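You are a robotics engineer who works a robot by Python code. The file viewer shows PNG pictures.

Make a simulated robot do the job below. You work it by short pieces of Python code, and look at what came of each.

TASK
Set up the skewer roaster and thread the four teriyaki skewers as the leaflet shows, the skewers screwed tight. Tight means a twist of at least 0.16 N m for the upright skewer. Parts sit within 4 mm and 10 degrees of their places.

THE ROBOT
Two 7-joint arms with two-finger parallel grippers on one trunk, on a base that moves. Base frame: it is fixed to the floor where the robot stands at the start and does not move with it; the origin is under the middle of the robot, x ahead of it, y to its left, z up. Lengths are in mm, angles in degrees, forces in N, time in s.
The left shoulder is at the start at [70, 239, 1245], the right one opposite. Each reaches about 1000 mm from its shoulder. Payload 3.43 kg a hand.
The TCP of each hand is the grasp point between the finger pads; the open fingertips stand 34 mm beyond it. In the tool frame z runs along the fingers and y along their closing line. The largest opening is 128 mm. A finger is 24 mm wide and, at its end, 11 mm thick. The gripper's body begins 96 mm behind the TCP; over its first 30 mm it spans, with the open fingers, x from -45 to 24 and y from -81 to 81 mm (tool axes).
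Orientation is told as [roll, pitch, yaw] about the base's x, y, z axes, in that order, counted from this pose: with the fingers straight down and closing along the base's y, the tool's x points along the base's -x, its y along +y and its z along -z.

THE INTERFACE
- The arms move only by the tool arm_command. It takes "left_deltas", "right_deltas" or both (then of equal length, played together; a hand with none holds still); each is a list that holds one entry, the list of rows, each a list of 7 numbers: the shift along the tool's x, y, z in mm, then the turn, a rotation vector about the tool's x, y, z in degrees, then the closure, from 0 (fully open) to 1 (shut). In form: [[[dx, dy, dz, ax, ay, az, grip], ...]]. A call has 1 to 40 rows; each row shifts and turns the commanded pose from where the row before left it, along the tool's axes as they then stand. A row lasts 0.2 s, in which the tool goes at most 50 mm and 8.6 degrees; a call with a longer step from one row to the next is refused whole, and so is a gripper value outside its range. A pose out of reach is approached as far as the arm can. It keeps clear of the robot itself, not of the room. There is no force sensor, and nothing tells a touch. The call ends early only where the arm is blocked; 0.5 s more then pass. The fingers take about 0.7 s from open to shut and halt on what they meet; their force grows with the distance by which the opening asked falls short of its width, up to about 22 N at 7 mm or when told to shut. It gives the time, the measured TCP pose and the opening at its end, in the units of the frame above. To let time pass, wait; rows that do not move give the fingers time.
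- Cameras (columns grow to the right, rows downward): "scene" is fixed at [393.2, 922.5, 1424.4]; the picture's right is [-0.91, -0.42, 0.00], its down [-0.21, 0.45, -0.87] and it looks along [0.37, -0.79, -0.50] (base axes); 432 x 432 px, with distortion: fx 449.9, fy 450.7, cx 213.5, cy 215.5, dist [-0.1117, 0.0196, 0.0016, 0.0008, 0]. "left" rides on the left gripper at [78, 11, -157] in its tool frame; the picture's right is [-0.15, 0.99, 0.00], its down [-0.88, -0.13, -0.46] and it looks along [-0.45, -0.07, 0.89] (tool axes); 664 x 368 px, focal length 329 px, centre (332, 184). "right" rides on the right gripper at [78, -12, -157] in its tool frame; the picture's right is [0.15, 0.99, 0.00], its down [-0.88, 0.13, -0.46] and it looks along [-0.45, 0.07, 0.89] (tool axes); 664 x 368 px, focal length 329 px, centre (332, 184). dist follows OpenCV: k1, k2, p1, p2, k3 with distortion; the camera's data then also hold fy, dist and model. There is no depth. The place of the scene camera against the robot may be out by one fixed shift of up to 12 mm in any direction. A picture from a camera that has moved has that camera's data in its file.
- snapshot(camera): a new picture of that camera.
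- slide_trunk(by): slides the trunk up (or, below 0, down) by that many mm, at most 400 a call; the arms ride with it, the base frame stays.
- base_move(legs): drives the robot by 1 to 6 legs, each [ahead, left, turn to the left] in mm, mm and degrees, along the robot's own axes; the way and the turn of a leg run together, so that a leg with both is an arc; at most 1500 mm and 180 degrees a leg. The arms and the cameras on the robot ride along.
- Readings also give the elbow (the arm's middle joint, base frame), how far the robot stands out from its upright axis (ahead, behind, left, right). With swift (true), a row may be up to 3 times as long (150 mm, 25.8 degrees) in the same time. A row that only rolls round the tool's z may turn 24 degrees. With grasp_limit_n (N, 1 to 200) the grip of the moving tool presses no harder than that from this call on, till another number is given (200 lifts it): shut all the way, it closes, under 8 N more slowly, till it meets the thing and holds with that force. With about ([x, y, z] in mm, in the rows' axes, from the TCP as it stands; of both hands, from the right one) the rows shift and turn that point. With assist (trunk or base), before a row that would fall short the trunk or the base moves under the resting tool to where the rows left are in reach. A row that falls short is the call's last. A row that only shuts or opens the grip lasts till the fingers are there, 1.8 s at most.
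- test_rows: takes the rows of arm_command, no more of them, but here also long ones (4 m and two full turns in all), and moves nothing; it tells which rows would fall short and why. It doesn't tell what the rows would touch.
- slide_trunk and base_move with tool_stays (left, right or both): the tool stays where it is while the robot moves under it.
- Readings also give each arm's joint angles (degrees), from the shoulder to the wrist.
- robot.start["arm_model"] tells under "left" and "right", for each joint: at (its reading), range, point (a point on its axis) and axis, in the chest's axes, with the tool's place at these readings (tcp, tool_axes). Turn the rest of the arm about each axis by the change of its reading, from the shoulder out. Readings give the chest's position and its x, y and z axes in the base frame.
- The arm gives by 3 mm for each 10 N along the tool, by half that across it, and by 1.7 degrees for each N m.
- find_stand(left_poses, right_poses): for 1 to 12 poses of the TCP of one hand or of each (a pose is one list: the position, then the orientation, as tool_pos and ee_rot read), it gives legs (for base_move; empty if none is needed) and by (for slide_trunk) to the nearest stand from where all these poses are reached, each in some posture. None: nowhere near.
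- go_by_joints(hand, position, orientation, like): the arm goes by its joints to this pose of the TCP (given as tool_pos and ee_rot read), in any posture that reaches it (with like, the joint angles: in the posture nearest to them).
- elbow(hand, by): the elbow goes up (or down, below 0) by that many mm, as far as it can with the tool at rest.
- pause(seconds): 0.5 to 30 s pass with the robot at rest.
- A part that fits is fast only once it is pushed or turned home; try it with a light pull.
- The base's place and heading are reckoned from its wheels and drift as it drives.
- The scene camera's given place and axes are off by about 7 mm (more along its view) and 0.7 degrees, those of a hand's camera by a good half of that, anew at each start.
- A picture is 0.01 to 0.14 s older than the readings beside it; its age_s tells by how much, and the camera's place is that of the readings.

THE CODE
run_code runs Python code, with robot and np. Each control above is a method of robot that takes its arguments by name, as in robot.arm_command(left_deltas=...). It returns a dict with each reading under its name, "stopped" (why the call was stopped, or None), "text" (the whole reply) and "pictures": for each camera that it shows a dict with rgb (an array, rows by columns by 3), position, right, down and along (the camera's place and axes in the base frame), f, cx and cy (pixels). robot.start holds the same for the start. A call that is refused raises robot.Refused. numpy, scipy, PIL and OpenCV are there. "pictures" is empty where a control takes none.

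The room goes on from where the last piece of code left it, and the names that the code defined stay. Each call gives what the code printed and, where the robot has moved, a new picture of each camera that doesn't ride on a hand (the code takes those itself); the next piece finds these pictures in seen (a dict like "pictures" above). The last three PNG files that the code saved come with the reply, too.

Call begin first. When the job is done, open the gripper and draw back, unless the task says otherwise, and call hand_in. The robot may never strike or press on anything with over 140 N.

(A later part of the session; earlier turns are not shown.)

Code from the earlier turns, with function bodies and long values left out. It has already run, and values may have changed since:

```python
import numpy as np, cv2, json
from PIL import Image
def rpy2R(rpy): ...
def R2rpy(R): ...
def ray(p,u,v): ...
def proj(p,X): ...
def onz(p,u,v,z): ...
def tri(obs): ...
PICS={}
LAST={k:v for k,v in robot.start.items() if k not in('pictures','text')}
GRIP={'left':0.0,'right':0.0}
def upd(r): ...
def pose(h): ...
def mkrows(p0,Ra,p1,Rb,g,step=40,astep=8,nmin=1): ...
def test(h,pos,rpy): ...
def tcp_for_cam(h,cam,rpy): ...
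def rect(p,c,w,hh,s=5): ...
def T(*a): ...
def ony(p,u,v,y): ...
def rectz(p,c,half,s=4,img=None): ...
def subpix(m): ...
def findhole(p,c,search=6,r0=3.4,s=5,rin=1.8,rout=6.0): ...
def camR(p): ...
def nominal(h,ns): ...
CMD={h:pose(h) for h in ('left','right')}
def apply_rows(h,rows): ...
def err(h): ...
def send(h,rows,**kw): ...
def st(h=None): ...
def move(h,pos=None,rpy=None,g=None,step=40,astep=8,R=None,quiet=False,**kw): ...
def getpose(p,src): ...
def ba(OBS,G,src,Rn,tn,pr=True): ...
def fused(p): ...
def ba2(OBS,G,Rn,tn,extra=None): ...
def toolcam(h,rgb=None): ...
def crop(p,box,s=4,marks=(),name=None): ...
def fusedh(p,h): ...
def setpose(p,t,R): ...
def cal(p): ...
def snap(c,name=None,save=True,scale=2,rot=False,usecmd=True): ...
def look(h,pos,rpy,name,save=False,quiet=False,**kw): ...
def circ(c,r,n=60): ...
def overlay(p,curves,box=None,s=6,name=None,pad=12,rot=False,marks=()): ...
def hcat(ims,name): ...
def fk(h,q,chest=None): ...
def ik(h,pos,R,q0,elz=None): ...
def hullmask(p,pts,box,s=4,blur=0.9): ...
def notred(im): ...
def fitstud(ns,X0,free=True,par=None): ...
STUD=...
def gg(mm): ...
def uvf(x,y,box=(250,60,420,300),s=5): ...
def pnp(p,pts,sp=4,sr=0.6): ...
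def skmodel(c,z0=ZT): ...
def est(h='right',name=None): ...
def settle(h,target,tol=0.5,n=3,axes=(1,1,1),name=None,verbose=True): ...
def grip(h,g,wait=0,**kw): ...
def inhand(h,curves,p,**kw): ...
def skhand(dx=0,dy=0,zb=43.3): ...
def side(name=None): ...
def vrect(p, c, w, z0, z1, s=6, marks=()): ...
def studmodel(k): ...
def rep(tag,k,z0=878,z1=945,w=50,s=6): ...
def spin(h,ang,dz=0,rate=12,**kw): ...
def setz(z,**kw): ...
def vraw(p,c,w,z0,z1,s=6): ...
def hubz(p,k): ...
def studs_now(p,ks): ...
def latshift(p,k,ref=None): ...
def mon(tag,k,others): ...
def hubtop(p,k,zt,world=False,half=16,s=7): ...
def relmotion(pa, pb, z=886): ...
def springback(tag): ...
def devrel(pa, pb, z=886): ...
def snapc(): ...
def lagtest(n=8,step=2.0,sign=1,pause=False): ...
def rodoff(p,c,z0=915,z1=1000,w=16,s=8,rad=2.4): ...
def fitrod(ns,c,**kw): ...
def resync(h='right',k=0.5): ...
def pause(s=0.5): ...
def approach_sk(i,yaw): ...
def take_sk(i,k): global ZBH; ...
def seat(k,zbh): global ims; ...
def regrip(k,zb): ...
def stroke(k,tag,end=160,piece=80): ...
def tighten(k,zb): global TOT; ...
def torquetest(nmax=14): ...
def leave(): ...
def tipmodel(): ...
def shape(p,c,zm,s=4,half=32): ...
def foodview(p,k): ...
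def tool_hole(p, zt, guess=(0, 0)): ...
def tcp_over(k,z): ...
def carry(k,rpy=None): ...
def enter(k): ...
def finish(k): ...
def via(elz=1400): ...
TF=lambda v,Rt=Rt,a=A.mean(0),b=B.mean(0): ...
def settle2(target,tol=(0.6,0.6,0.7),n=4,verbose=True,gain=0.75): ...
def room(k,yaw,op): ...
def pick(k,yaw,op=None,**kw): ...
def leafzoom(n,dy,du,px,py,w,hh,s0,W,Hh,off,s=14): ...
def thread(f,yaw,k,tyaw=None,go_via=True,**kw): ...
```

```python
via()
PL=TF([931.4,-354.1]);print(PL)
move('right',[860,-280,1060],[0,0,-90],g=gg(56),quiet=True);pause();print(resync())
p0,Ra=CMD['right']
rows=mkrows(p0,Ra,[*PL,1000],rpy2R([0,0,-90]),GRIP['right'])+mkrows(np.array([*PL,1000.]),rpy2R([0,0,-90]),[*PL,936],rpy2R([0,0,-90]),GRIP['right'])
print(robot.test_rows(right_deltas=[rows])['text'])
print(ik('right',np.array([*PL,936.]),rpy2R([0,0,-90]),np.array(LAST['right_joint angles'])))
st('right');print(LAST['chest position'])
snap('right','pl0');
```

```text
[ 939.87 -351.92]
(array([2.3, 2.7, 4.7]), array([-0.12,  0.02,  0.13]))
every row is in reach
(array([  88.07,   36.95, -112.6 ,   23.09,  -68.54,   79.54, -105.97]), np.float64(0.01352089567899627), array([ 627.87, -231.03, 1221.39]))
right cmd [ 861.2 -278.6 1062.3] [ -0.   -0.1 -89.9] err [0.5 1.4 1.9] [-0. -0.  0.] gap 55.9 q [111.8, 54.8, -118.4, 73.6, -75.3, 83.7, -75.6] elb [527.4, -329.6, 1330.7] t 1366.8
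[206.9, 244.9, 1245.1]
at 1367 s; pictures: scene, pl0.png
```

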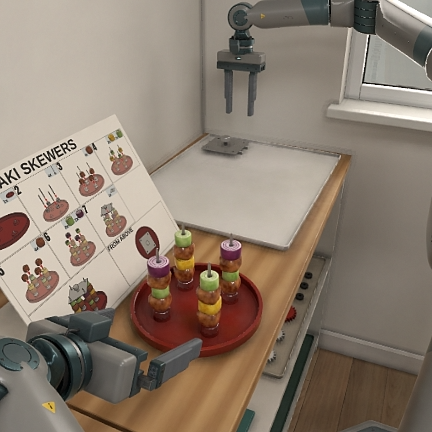

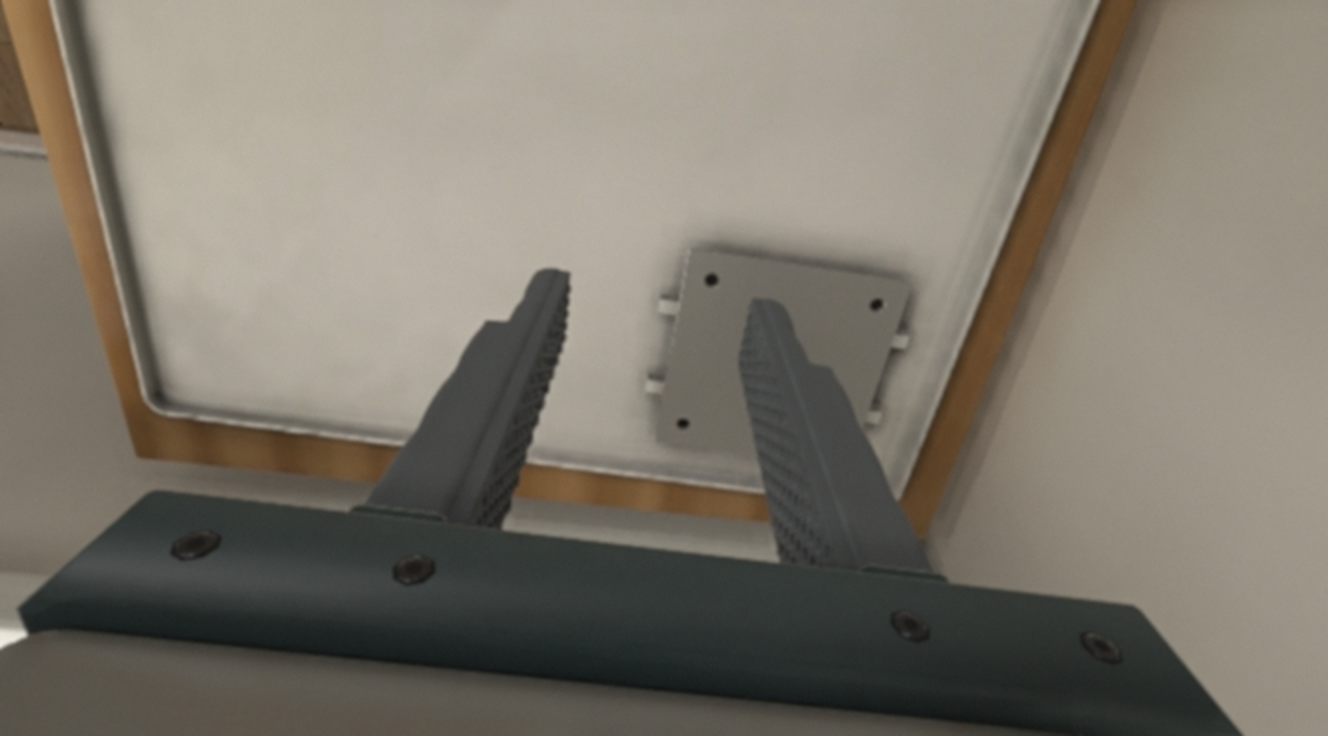

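```python
move('right',[*PL,1000],[0,0,-90],quiet=True,step=25);pause();print(resync());st('right')
p=est('right','pl1')[2]
def plateholes(p,c,z,yaw=0):
    out={}
    a=np.radians(yaw);Rz=np.array([[np.cos(a),-np.sin(a)],[np.sin(a),np.cos(a)]])
    for sx in(-1,1):
        for sy in(-1,1):
            g=np.array(c[:2])+Rz@[45*sx,45*sy];X,sc=findhole(p,np.r_[g,z],search=4,r0=3.2)
            out[(sx,sy)]=(X,sc)
    return out
def fitplate(H,thr=0.85):
    A=np.array([complex(45*k[0],45*k[1]) for k,v in H.items() if v[1]>thr]);B=np.array([complex(*v[0][:2]) for v in H.values() if v[1]>thr])
    m=((B-B.mean())*(A-A.mean()).conj()).sum()/(np.abs(A-A.mean())**2).sum();r=m/abs(m);c=B.mean()-r*A.mean()
    return np.array([c.real,c.imag]),float(np.degrees(np.angle(m))),float(abs(m)),len(A),np.abs(B-c-r*A).round(2)
H=plateholes(p,PL,896.3);print(H);print(fitplate(H))
overlay(p,[circ(v[0],3.3,12) for v in H.values()]+[circ([*PL,922],15,40)],box=(200,40,470,280),s=4,name='m');
```

```text
(array([2.4, 1.9, 2.3]), array([-0.14,  0.08,  0.13]))
right cmd [ 941.1 -350.9 1001.1] [ -0.   -0.1 -89.9] err [1.5 1.1 1.1] [-0.   0.1  0. ] gap 55.9 q [95.9, 40.4, -114.4, 31.4, -70.1, 83.2, -101.7] elb [614.2, -252.2, 1266.5] t 1368.9
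{(-1, -1): (array([ 890.87, -396.34,  896.3 ]), np.float32(0.23958197)), (-1, 1): (array([ 893.85, -308.12,  896.3 ]), np.float32(0.9669704)), (1, -1): (array([ 983.99, -398.69,  896.3 ]), np.float32(0.78378534)), (1, 1): (array([ 984.44, -308.22,  896.3 ]), np.float32(0.9719754))}
(array([ 939.09, -353.17]), -0.06350448797647676, 1.0065346911862663, 2, array([0.29, 0.29]))
at 1369 s; pictures: scene, m.png
```

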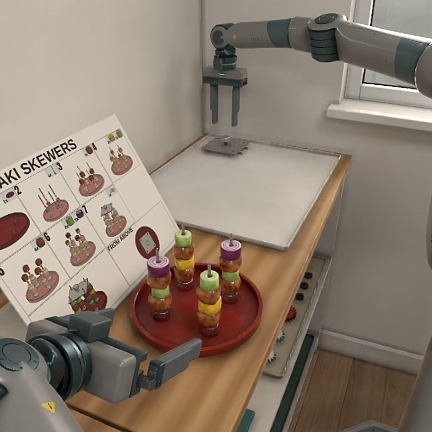

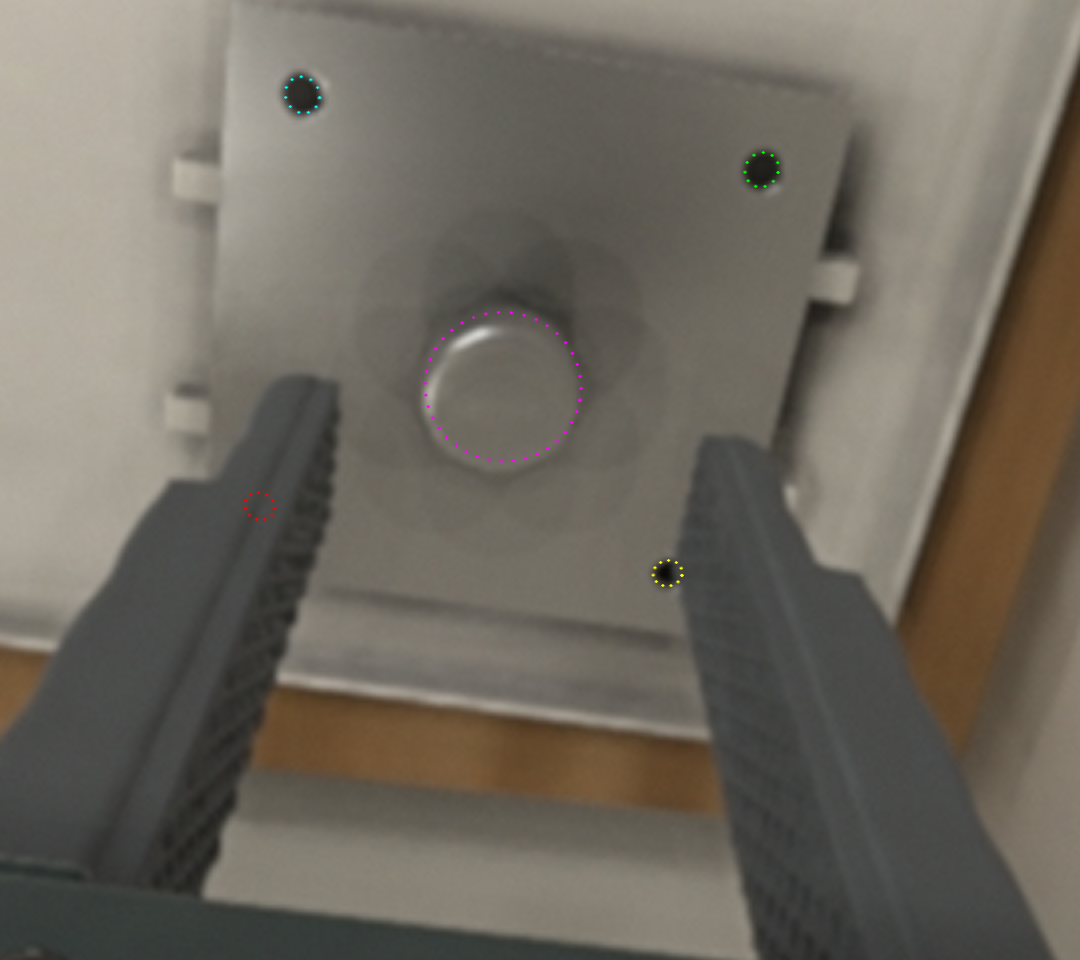

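```python
PL=np.array([939.1,-353.1])
move('right',[*PL,955],[0,0,-90],quiet=True,step=15);pause();print(resync())
move('right',[*PL,940],[0,0,-90],quiet=True,step=5);pause()
p=settle2([*PL,938.5],tol=(0.8,0.8,1.2),n=3)
grip('right',gg(37));g=grip('right',1.0,1,grasp_limit_n=200);pause();t0,R,p0=est('right','pl2');print('gap',g,t0)
H=plateholes(p0,PL,897.5);print(fitplate(H),[round(float(v[1]),2) for v in H.values()])
move('right',CMD['right'][0]+[0,0,12],quiet=True,step=4)
move('right',CMD['right'][0]+[-6,4,18],quiet=True,step=8);pause()
t,R,p=est('right','pl3');ZPT=t0[2]-897.5
H=plateholes(p,t,t[2]-ZPT);print(t,fitplate(H),[round(float(v[1]),2) for v in H.values()],LAST['right_finger_gap'])
hcat([crop(p0,(170,20,500,290),2.4),overlay(p,[circ(v[0],3.3,12) for v in H.values()],box=(170,20,500,290),s=2.4)],'m');
```

```text
(array([-1.1, -1.4,  0.3]), array([-0.13,  0.02,  0.1 ]))
  true [ 938.34 -353.43  938.57] d [ 0.76  0.33 -0.07]
gap 29.3 [ 938.61 -353.6   938.55]
(array([ 938.56, -352.54]), 0.006364304275710799, 0.9970039128758668, 2, array([0.13, 0.13])) [0.37, 0.94, 0.35, 0.96]
code100:14: RuntimeWarning: Mean of empty slice.
  m=((B-B.mean())*(A-A.mean()).conj()).sum()/(np.abs(A-A.mean())**2).sum();r=m/abs(m);c=B.mean()-r*A.mean()
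numpy/_core/_methods.py:144: RuntimeWarning: invalid value encountered in scalar divide
  ret = ret.dtype.type(ret / rcount)
code100:14: RuntimeWarning: invalid value encountered in scalar divide
  m=((B-B.mean())*(A-A.mean()).conj()).sum()/(np.abs(A-A.mean())**2).sum();r=m/abs(m);c=B.mean()-r*A.mean()
[ 932.13 -349.15  970.36] (array([nan,  0.]), nan, nan, 0, array([], dtype=float64)) [0.36, 0.66, 0.32, 0.43] 29.3
at 1379 s; pictures: scene, m.png
```

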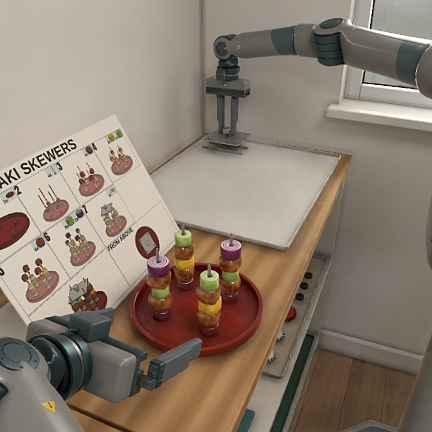

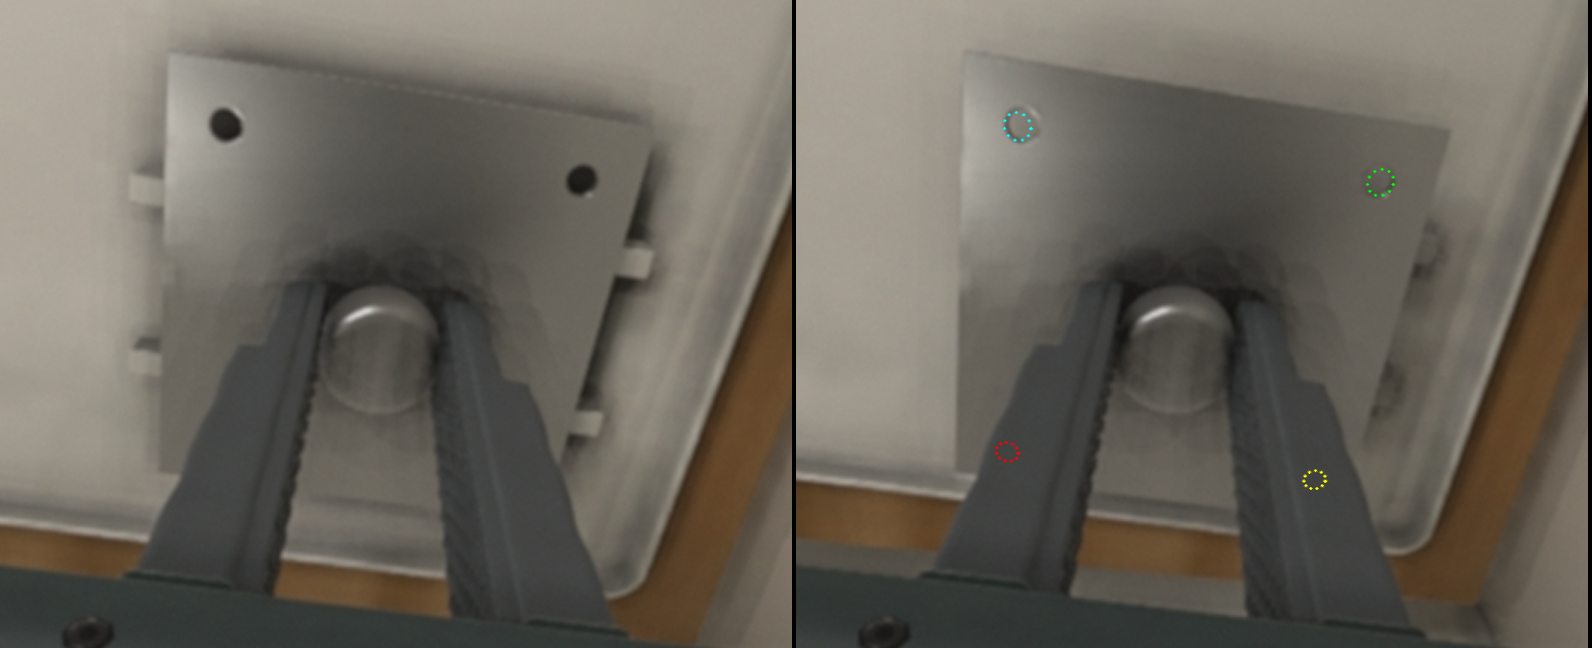

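```python
t0,Ra=PICS['pl2']['T']
cP,yP,_,_,_=fitplate(plateholes(PICS['pl2'],PL,897.5))
OFFP=Ra.T@(np.r_[cP,897.5]-t0);DY=yP-(R2rpy(Ra)[2]+90);print('plate in tool',OFFP,'yaw rel',DY)
CEN=np.mean(list(STUD.values()),0)
YB=fitplate({(-1,-1):(STUD['FR'],1),(-1,1):(STUD['FL'],1),(1,-1):(STUD['BR'],1),(1,1):(STUD['BL'],1)})[1];print(CEN,YB)
YT=YB-DY
move('right',[800,-200,1050],[0,0,-70],quiet=True,step=25,astep=5)
move('right',[700,100,1115],[0,0,-25],quiet=True,step=30,astep=5)
move('right',[*CEN,1115],[0,0,YT],quiet=True,step=30,astep=5);pause();print(resync('right',0.7))
def ptcp(zbot): 
    R=rpy2R([0,0,YT]);return np.r_[CEN,zbot+3]-R@OFFP
move('right',ptcp(1045),[0,0,YT],quiet=True,step=12);pause();print(resync('right',0.6))
move('right',ptcp(1033),[0,0,YT],quiet=True,step=5);pause()
p=settle2(ptcp(1033),tol=(0.7,0.7,1.5),n=3);st('right')
t,R=p['T'];H=plateholes(p,t+R@OFFP,t[2]-OFFP[2],YT)
print({k:(v[0].round(1),round(float(v[1]),2)) for k,v in H.items()},STUD)
Image.fromarray(overlay(p,[circ([*STUD[k],t[2]-OFFP[2]],3.3,12) for k in STUD],box=(170,20,500,290),s=3.5)).save('m.png')
Image.fromarray(vrect(side(),np.array([674,423.]),150,985,1075,9)).save('m2.png')
```

```text
plate in tool [ 1.02  0.02 41.05] yaw rel 0.21561061090800573
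[673.9 379.3] 1.5576035207925372
(array([1.3, 0.1, 1. ]), array([ 0.31,  0.02, -0.17]))
(array([0.2, 2. , 0.3]), array([-0.17, -0.21, -0.33]))
  true [ 675.1   376.5  1075.13] d [-0.18  2.81  1.92]
  true [ 675.9   379.8  1077.42] d [-0.98 -0.5  -0.37]
  true [ 673.85  380.11 1077.57] d [ 1.07 -0.81 -0.52]
  true [ 674.46  378.92 1076.8 ] d [0.46 0.39 0.26]
right cmd [ 674.9  380.4 1077.8] [-0.   0.   1.3] err [-0.7 -0.9 -1. ] [0.1 0.  0.2] gap 29.3 q [110.3, -1.5, -101.1, 99.5, -71.5, 75.7, -85.3] elb [675.7, 46.6, 1387.5] t 1395.7
{(-1, -1): (array([ 628.5,  332.8, 1035.7]), 0.36), (-1, 1): (array([ 626.3,  422.3, 1035.7]), 0.58), (1, -1): (array([ 721.9,  334.4, 1035.7]), 0.34), (1, 1): (array([ 716.9,  427.7, 1035.7]), 0.35)} {'FR': array([630.1, 333.1]), 'FL': array([627.6, 423.1]), 'BR': array([720.2, 335.4]), 'BL': array([717.7, 425.6])}
at 1396 s; pictures: scene, m.png, m2.png
```

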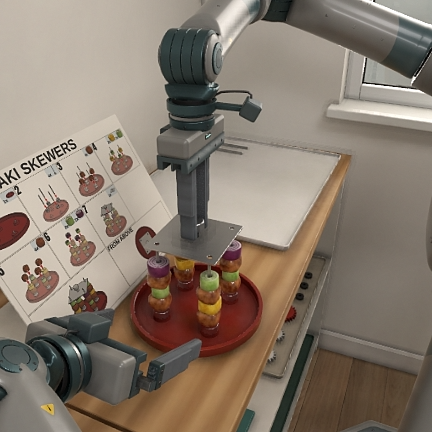

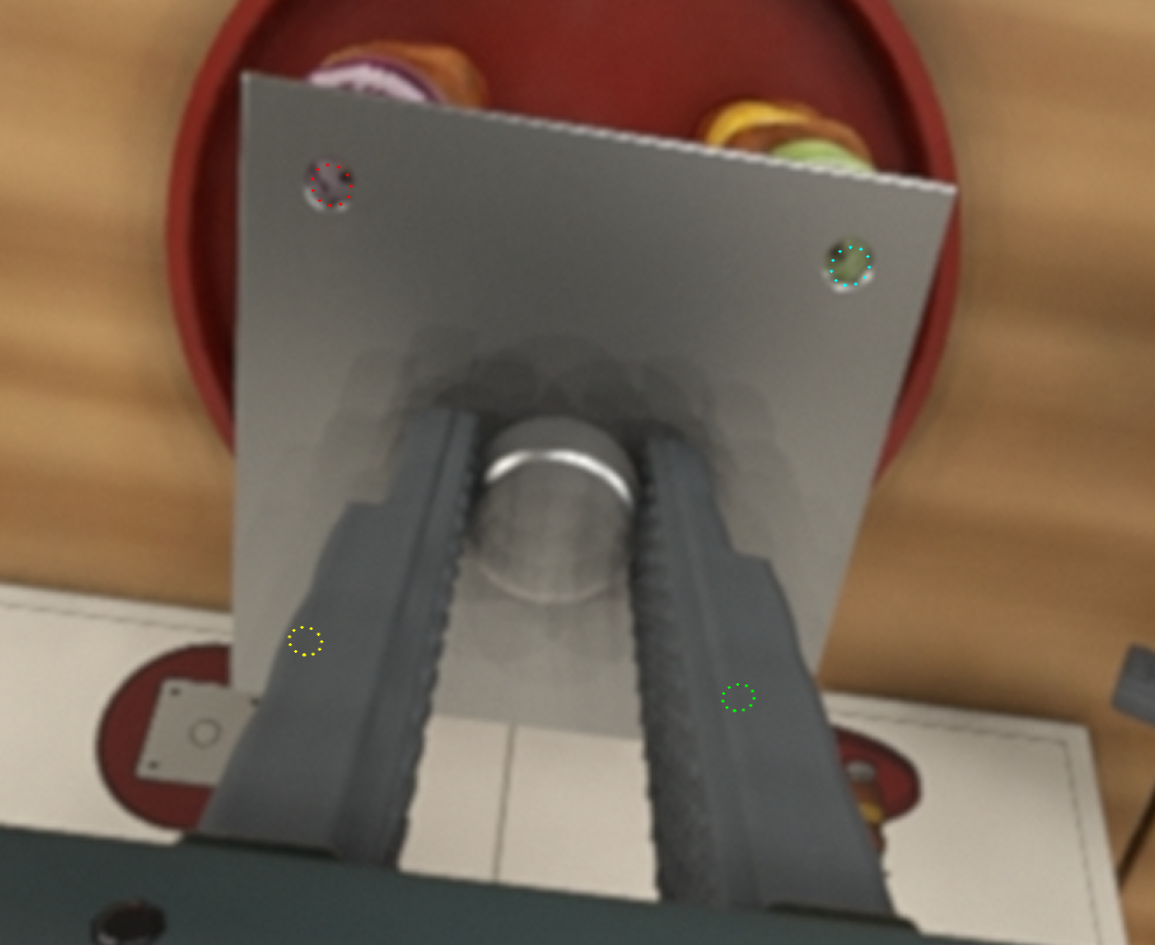

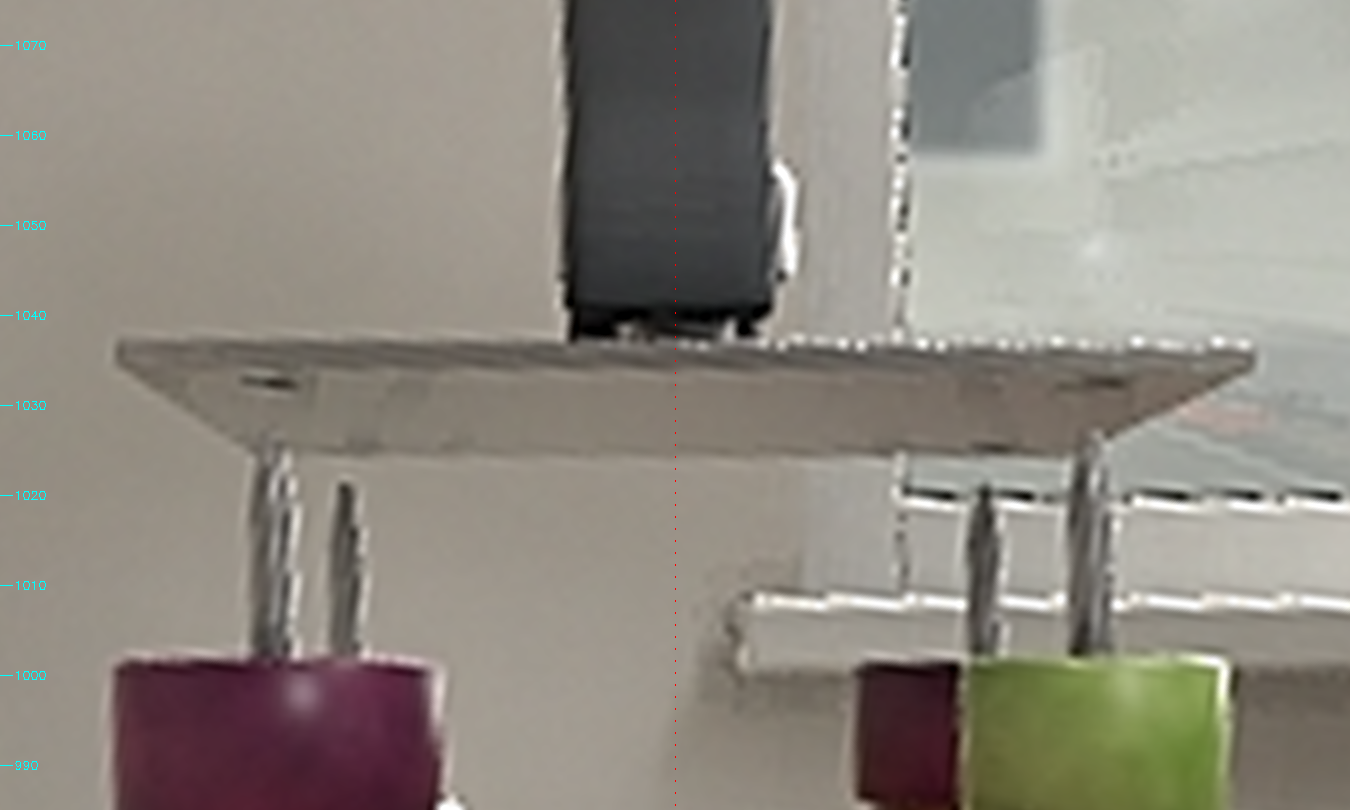

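```python
t0=est('right')[0];c=CMD['right'][0].copy()
setz(c[2]-7,step=2);pause();t1=est('right')[0];print(t1,'lag',t1[2]-(t0[2]-7))
a=vrect(side(),np.array([674,423.]),150,990,1060,5)
setz(c[2]-13,step=2);pause();t1,R,p=est('right');print(t1,'lag',t1[2]-(t0[2]-13),LAST['right_finger_gap'])
b=vrect(side(),np.array([674,423.]),150,990,1060,5)
hcat([a,b],'m');crop(p,(170,20,500,290),3,name='m2');
```

```text
[ 674.66  378.18 1070.44] lag 0.6387119172761686
[ 674.83  380.39 1064.2 ] lag 0.40062459887963087 29.3
at 1399 s; pictures: scene, m.png, m2.png
```

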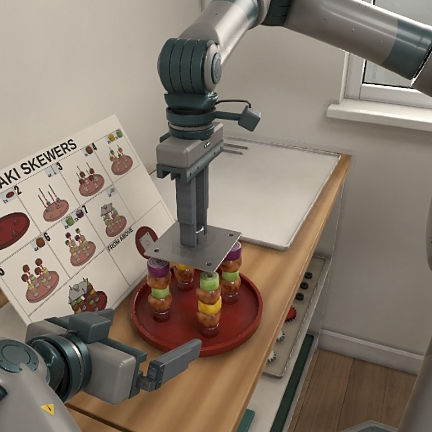

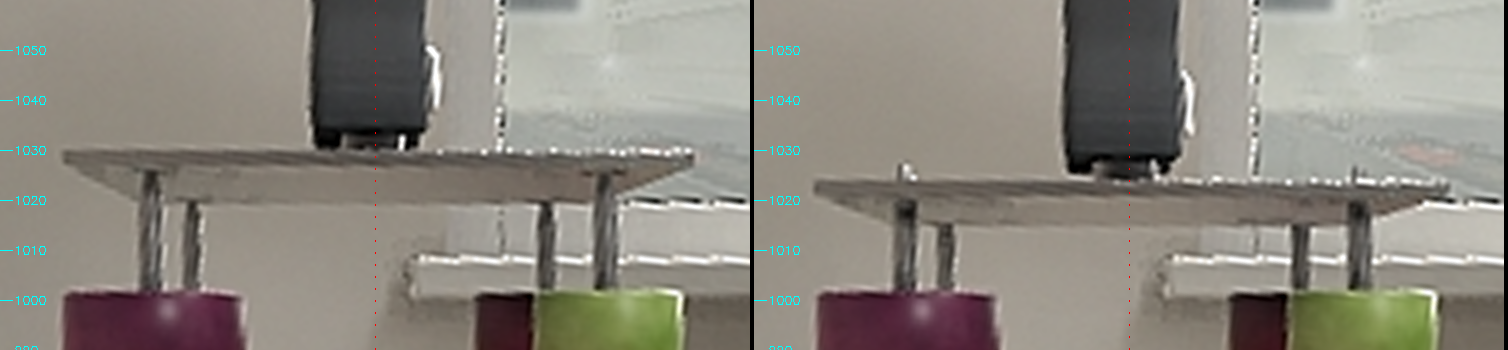

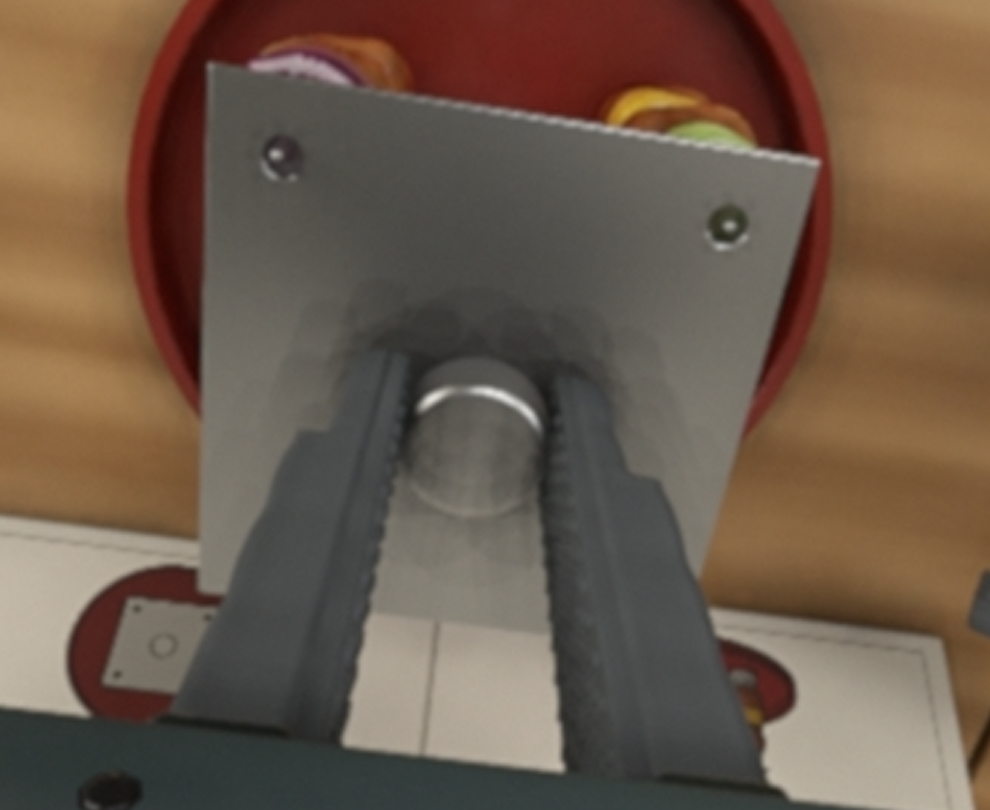

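```python
c=CMD['right'][0].copy()
setz(c[2]-14,step=3);pause();t1=est('right')[0];print(t1)
off=t1[2]-CMD['right'][0][2]
setz(1002+44.05-1.2-off,step=2);pause();t1=est('right')[0];print(t1,CMD['right'][0])
a=vrect(side(),np.array([674,423.]),150,980,1050,5)
grip('right',gg(48),1);pause();resync('right',0.7)
move('right',CMD['right'][0]+[0,0,30],quiet=True,step=10)
move('right',[*CMD['right'][0][:2],1130],quiet=True,step=30,g=0.0);pause()
b=vrect(side(),np.array([674,423.]),170,870,1050,5)
hcat([a,b],'m')
look('right',[640,379,1130],[0,0,0],'fin0',True)
```

```text
[ 674.97  378.84 1050.75]
[ 674.43  380.12 1047.04] [ 674.86  380.43 1044.93]
fin0 [ 640.  379. 1130.] err [ 0.1 -0.3 -1.3] [0.2 0.1 0.1] q [115.2, -1.0, -96.9, 102.6, -66.7, 77.8, -80.8] elb [659.6, 42.2, 1422.1]
at 1408 s; pictures: scene, m.png, fin0.png
```

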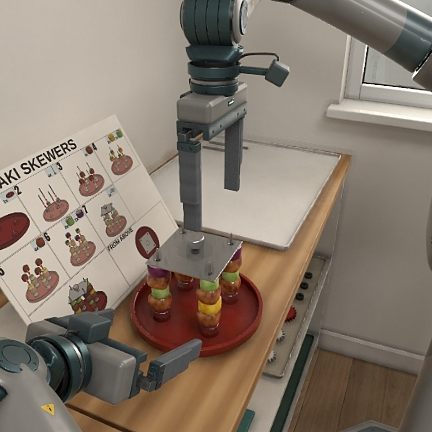

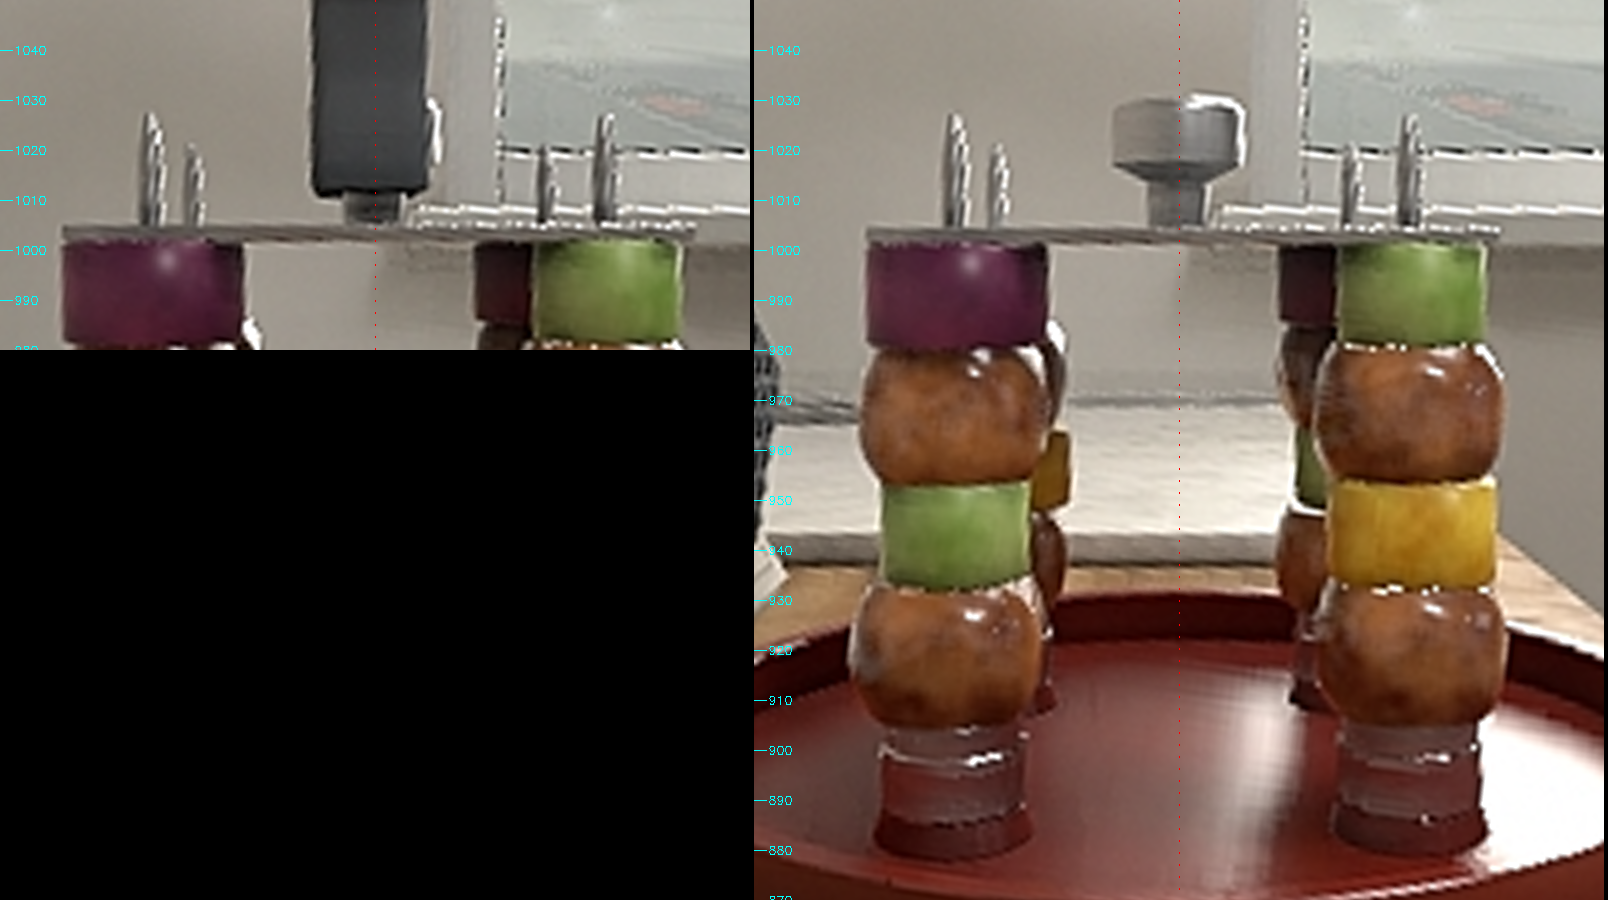

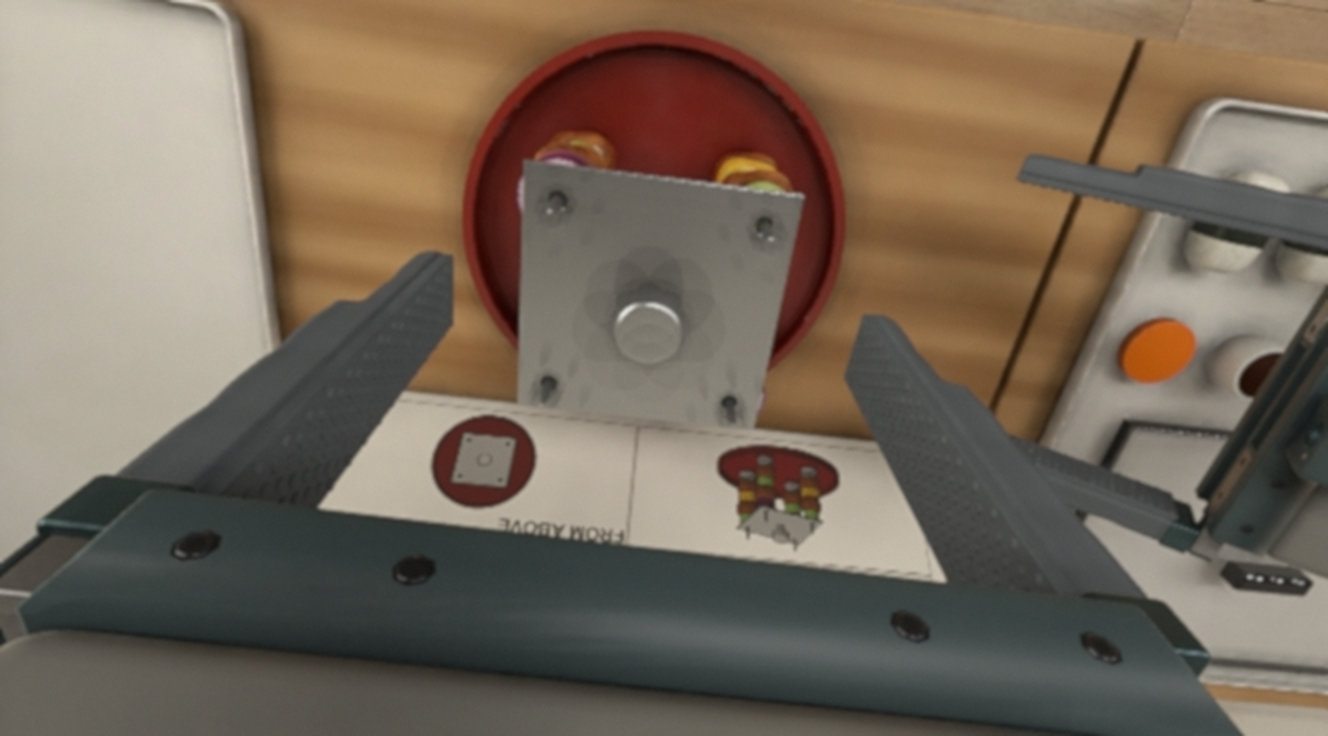

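```python
move('right',[700,120,1130],[0,0,0],quiet=True)
p0,Ra=CMD['right'];tgt=[660,215,1030];rp=[0,-35,65]
r=robot.test_rows(right_deltas=[mkrows(p0,Ra,tgt,rpy2R(rp),0.0)]);print(r['text'])
if 'every row' in r['text']:
    p=look('right',tgt,rp,'fin1',astep=6,step=20)
    Image.fromarray(crop(p,(200,20,470,280),4)[::-1,::-1]).save('m.png')
```

```text
every row is in reach
fin1 [ 660.  215. 1030.] err [ 0.7 -0.4 -1.3] [ 0.09 -0.04 -0.2 ] q [96.4, 39.0, -102.8, 139.0, -117.6, 52.9, -135.5] elb [621.6, -242.8, 1279.7]
at 1413 s; pictures: scene, m.png
```

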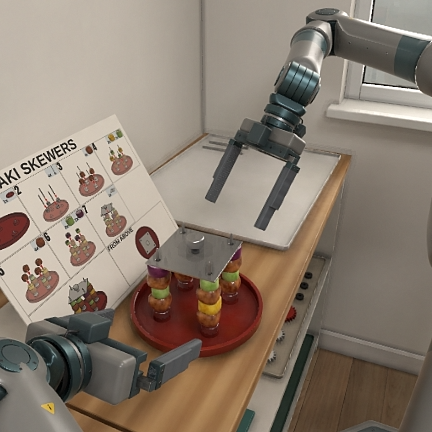

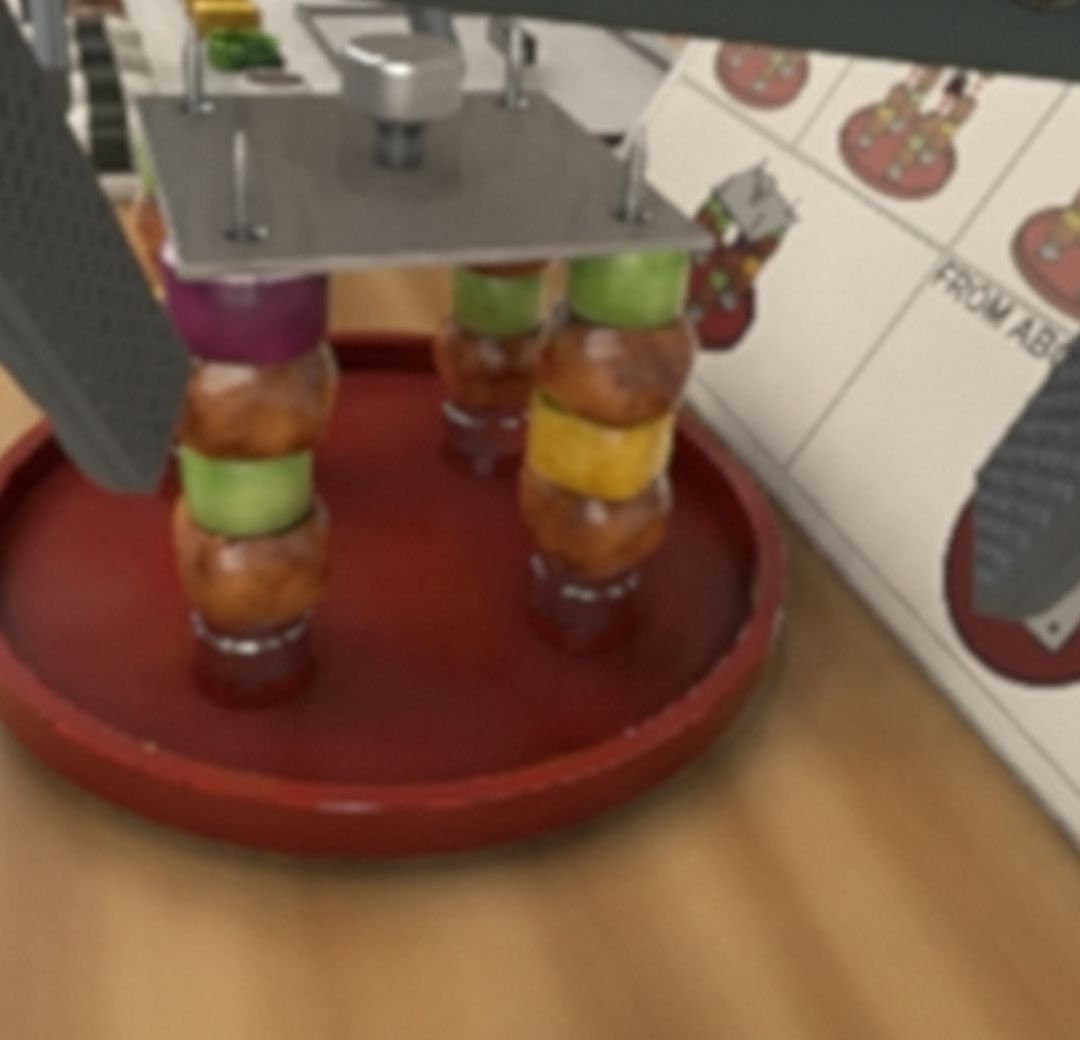

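```python
move('right',[680,120,1100],[0,-15,30],quiet=True,step=25)
move('right',[680,0,1170],[0,-5,0],quiet=True,step=30)
CMD['left']=pose('left')
move('left',[659,650,1110],[0,-50,-90],quiet=True,step=25)
pause(2);st()
snap('scene','end',scale=3);snap('left','endL',rot=True);
```

```text
left cmd [ 659.  650. 1110.] [ -0. -50. -90.] err [ 2.6  0.2 -2. ] [-0.6  0.1  0. ] gap 127.7 q [18.2, 75.4, -2.7, 106.0, -52.2, 89.2, 115.6] elb [344.8, 898.4, 1155.3] t 1420.6
right cmd [ 680.    0. 1170.] [ 0. -5. -0.] err [-0.5  1.1 -1.6] [ 0.1 -0.3  0. ] gap 128.0 q [120.9, 51.6, -101.3, 126.1, -72.0, 87.9, -107.7] elb [520.9, -313.0, 1397.5] t 1420.6
at 1421 s; pictures: scene, end.png, endL.png
```

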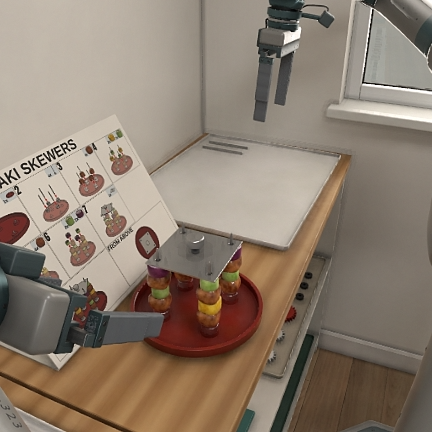

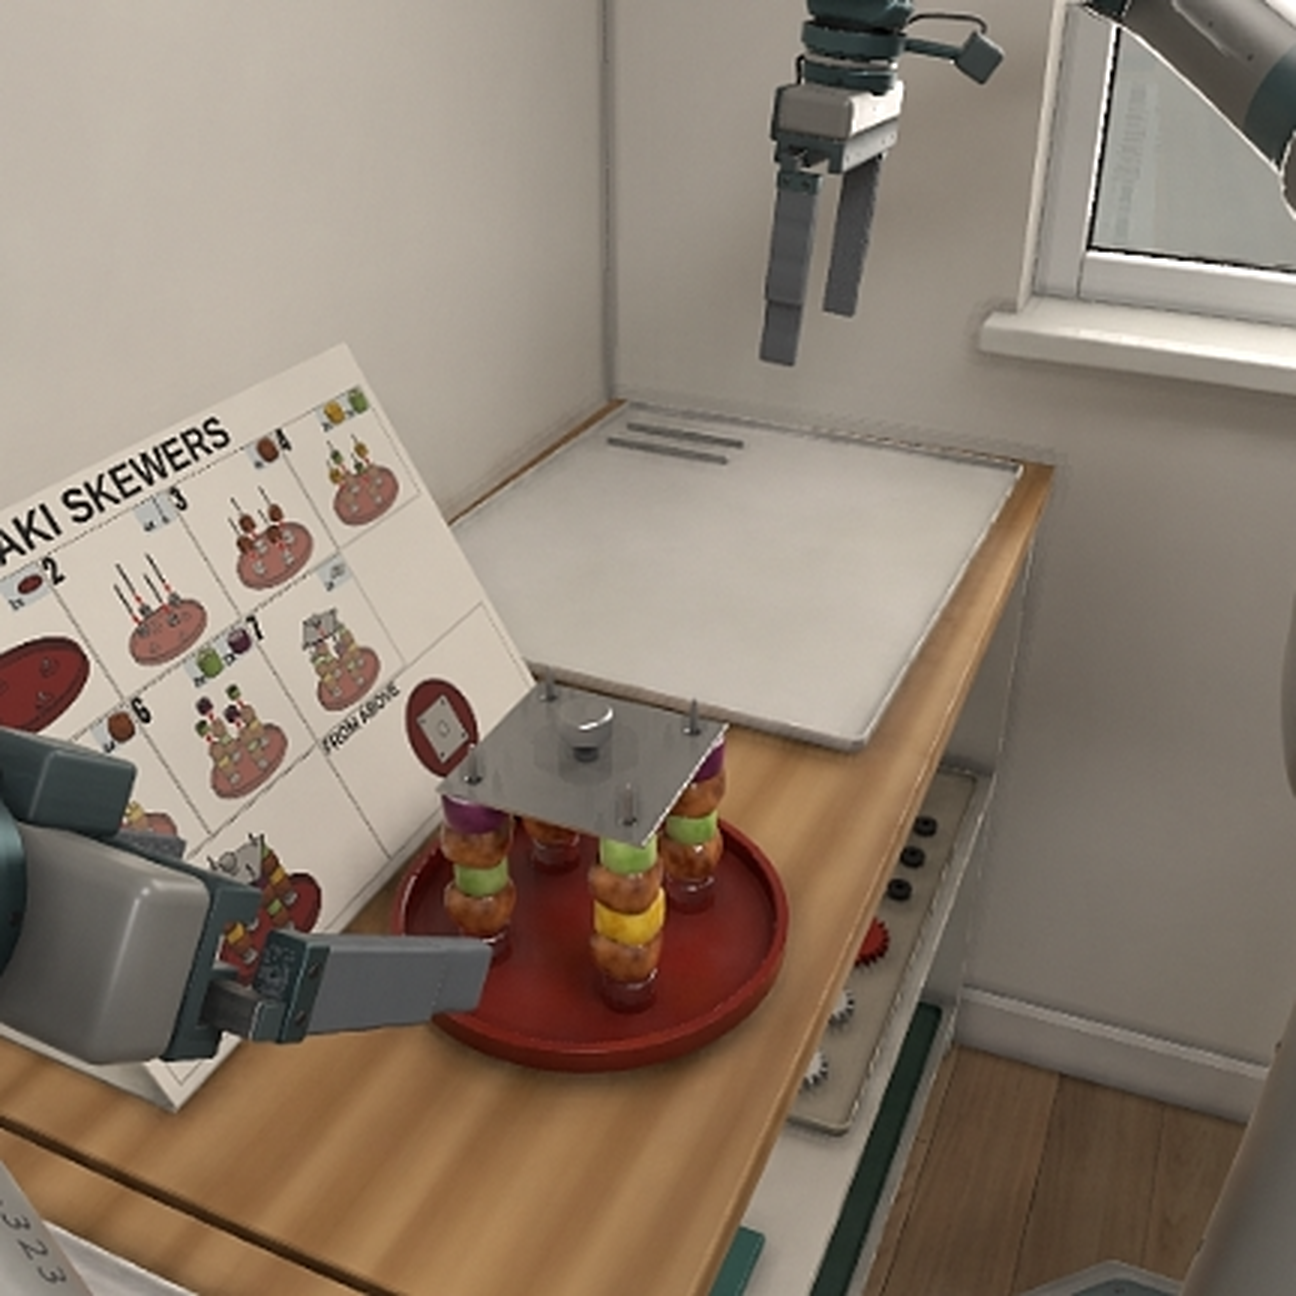

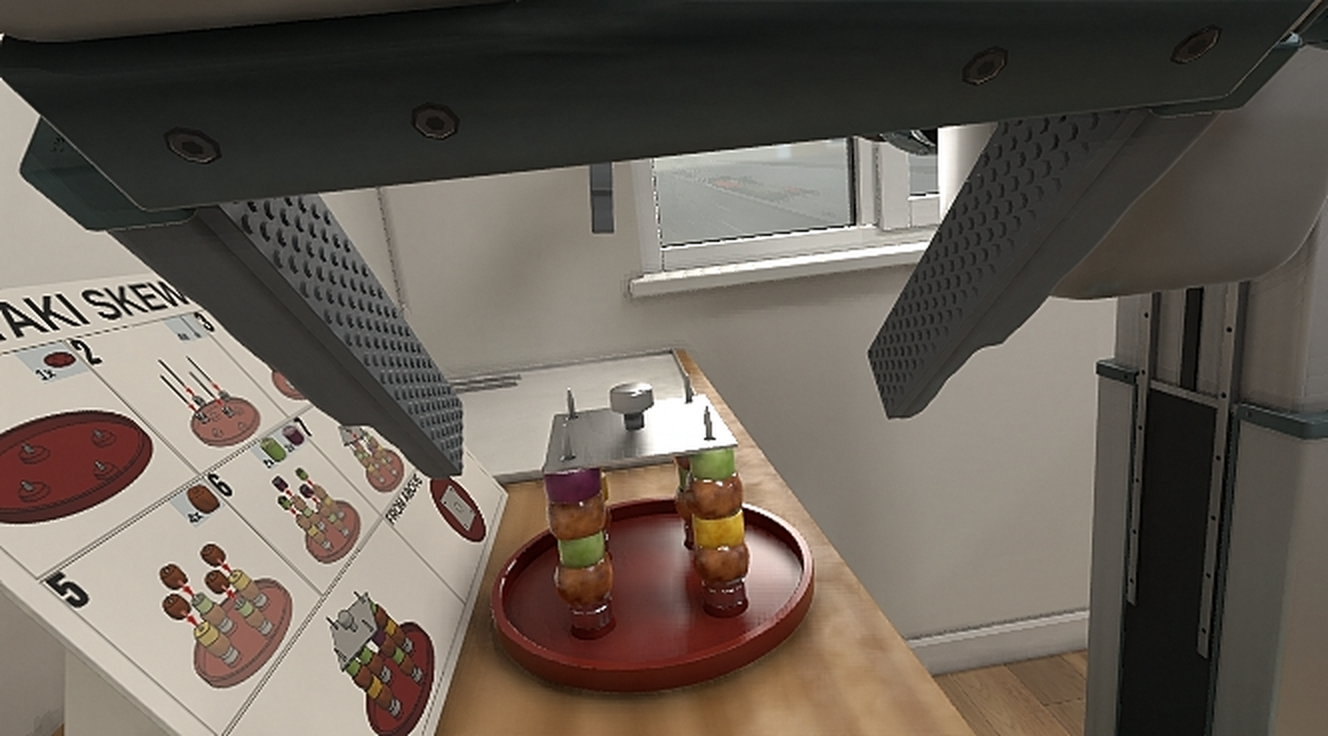

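Request:
hand_in()

```text
Handed in.
```

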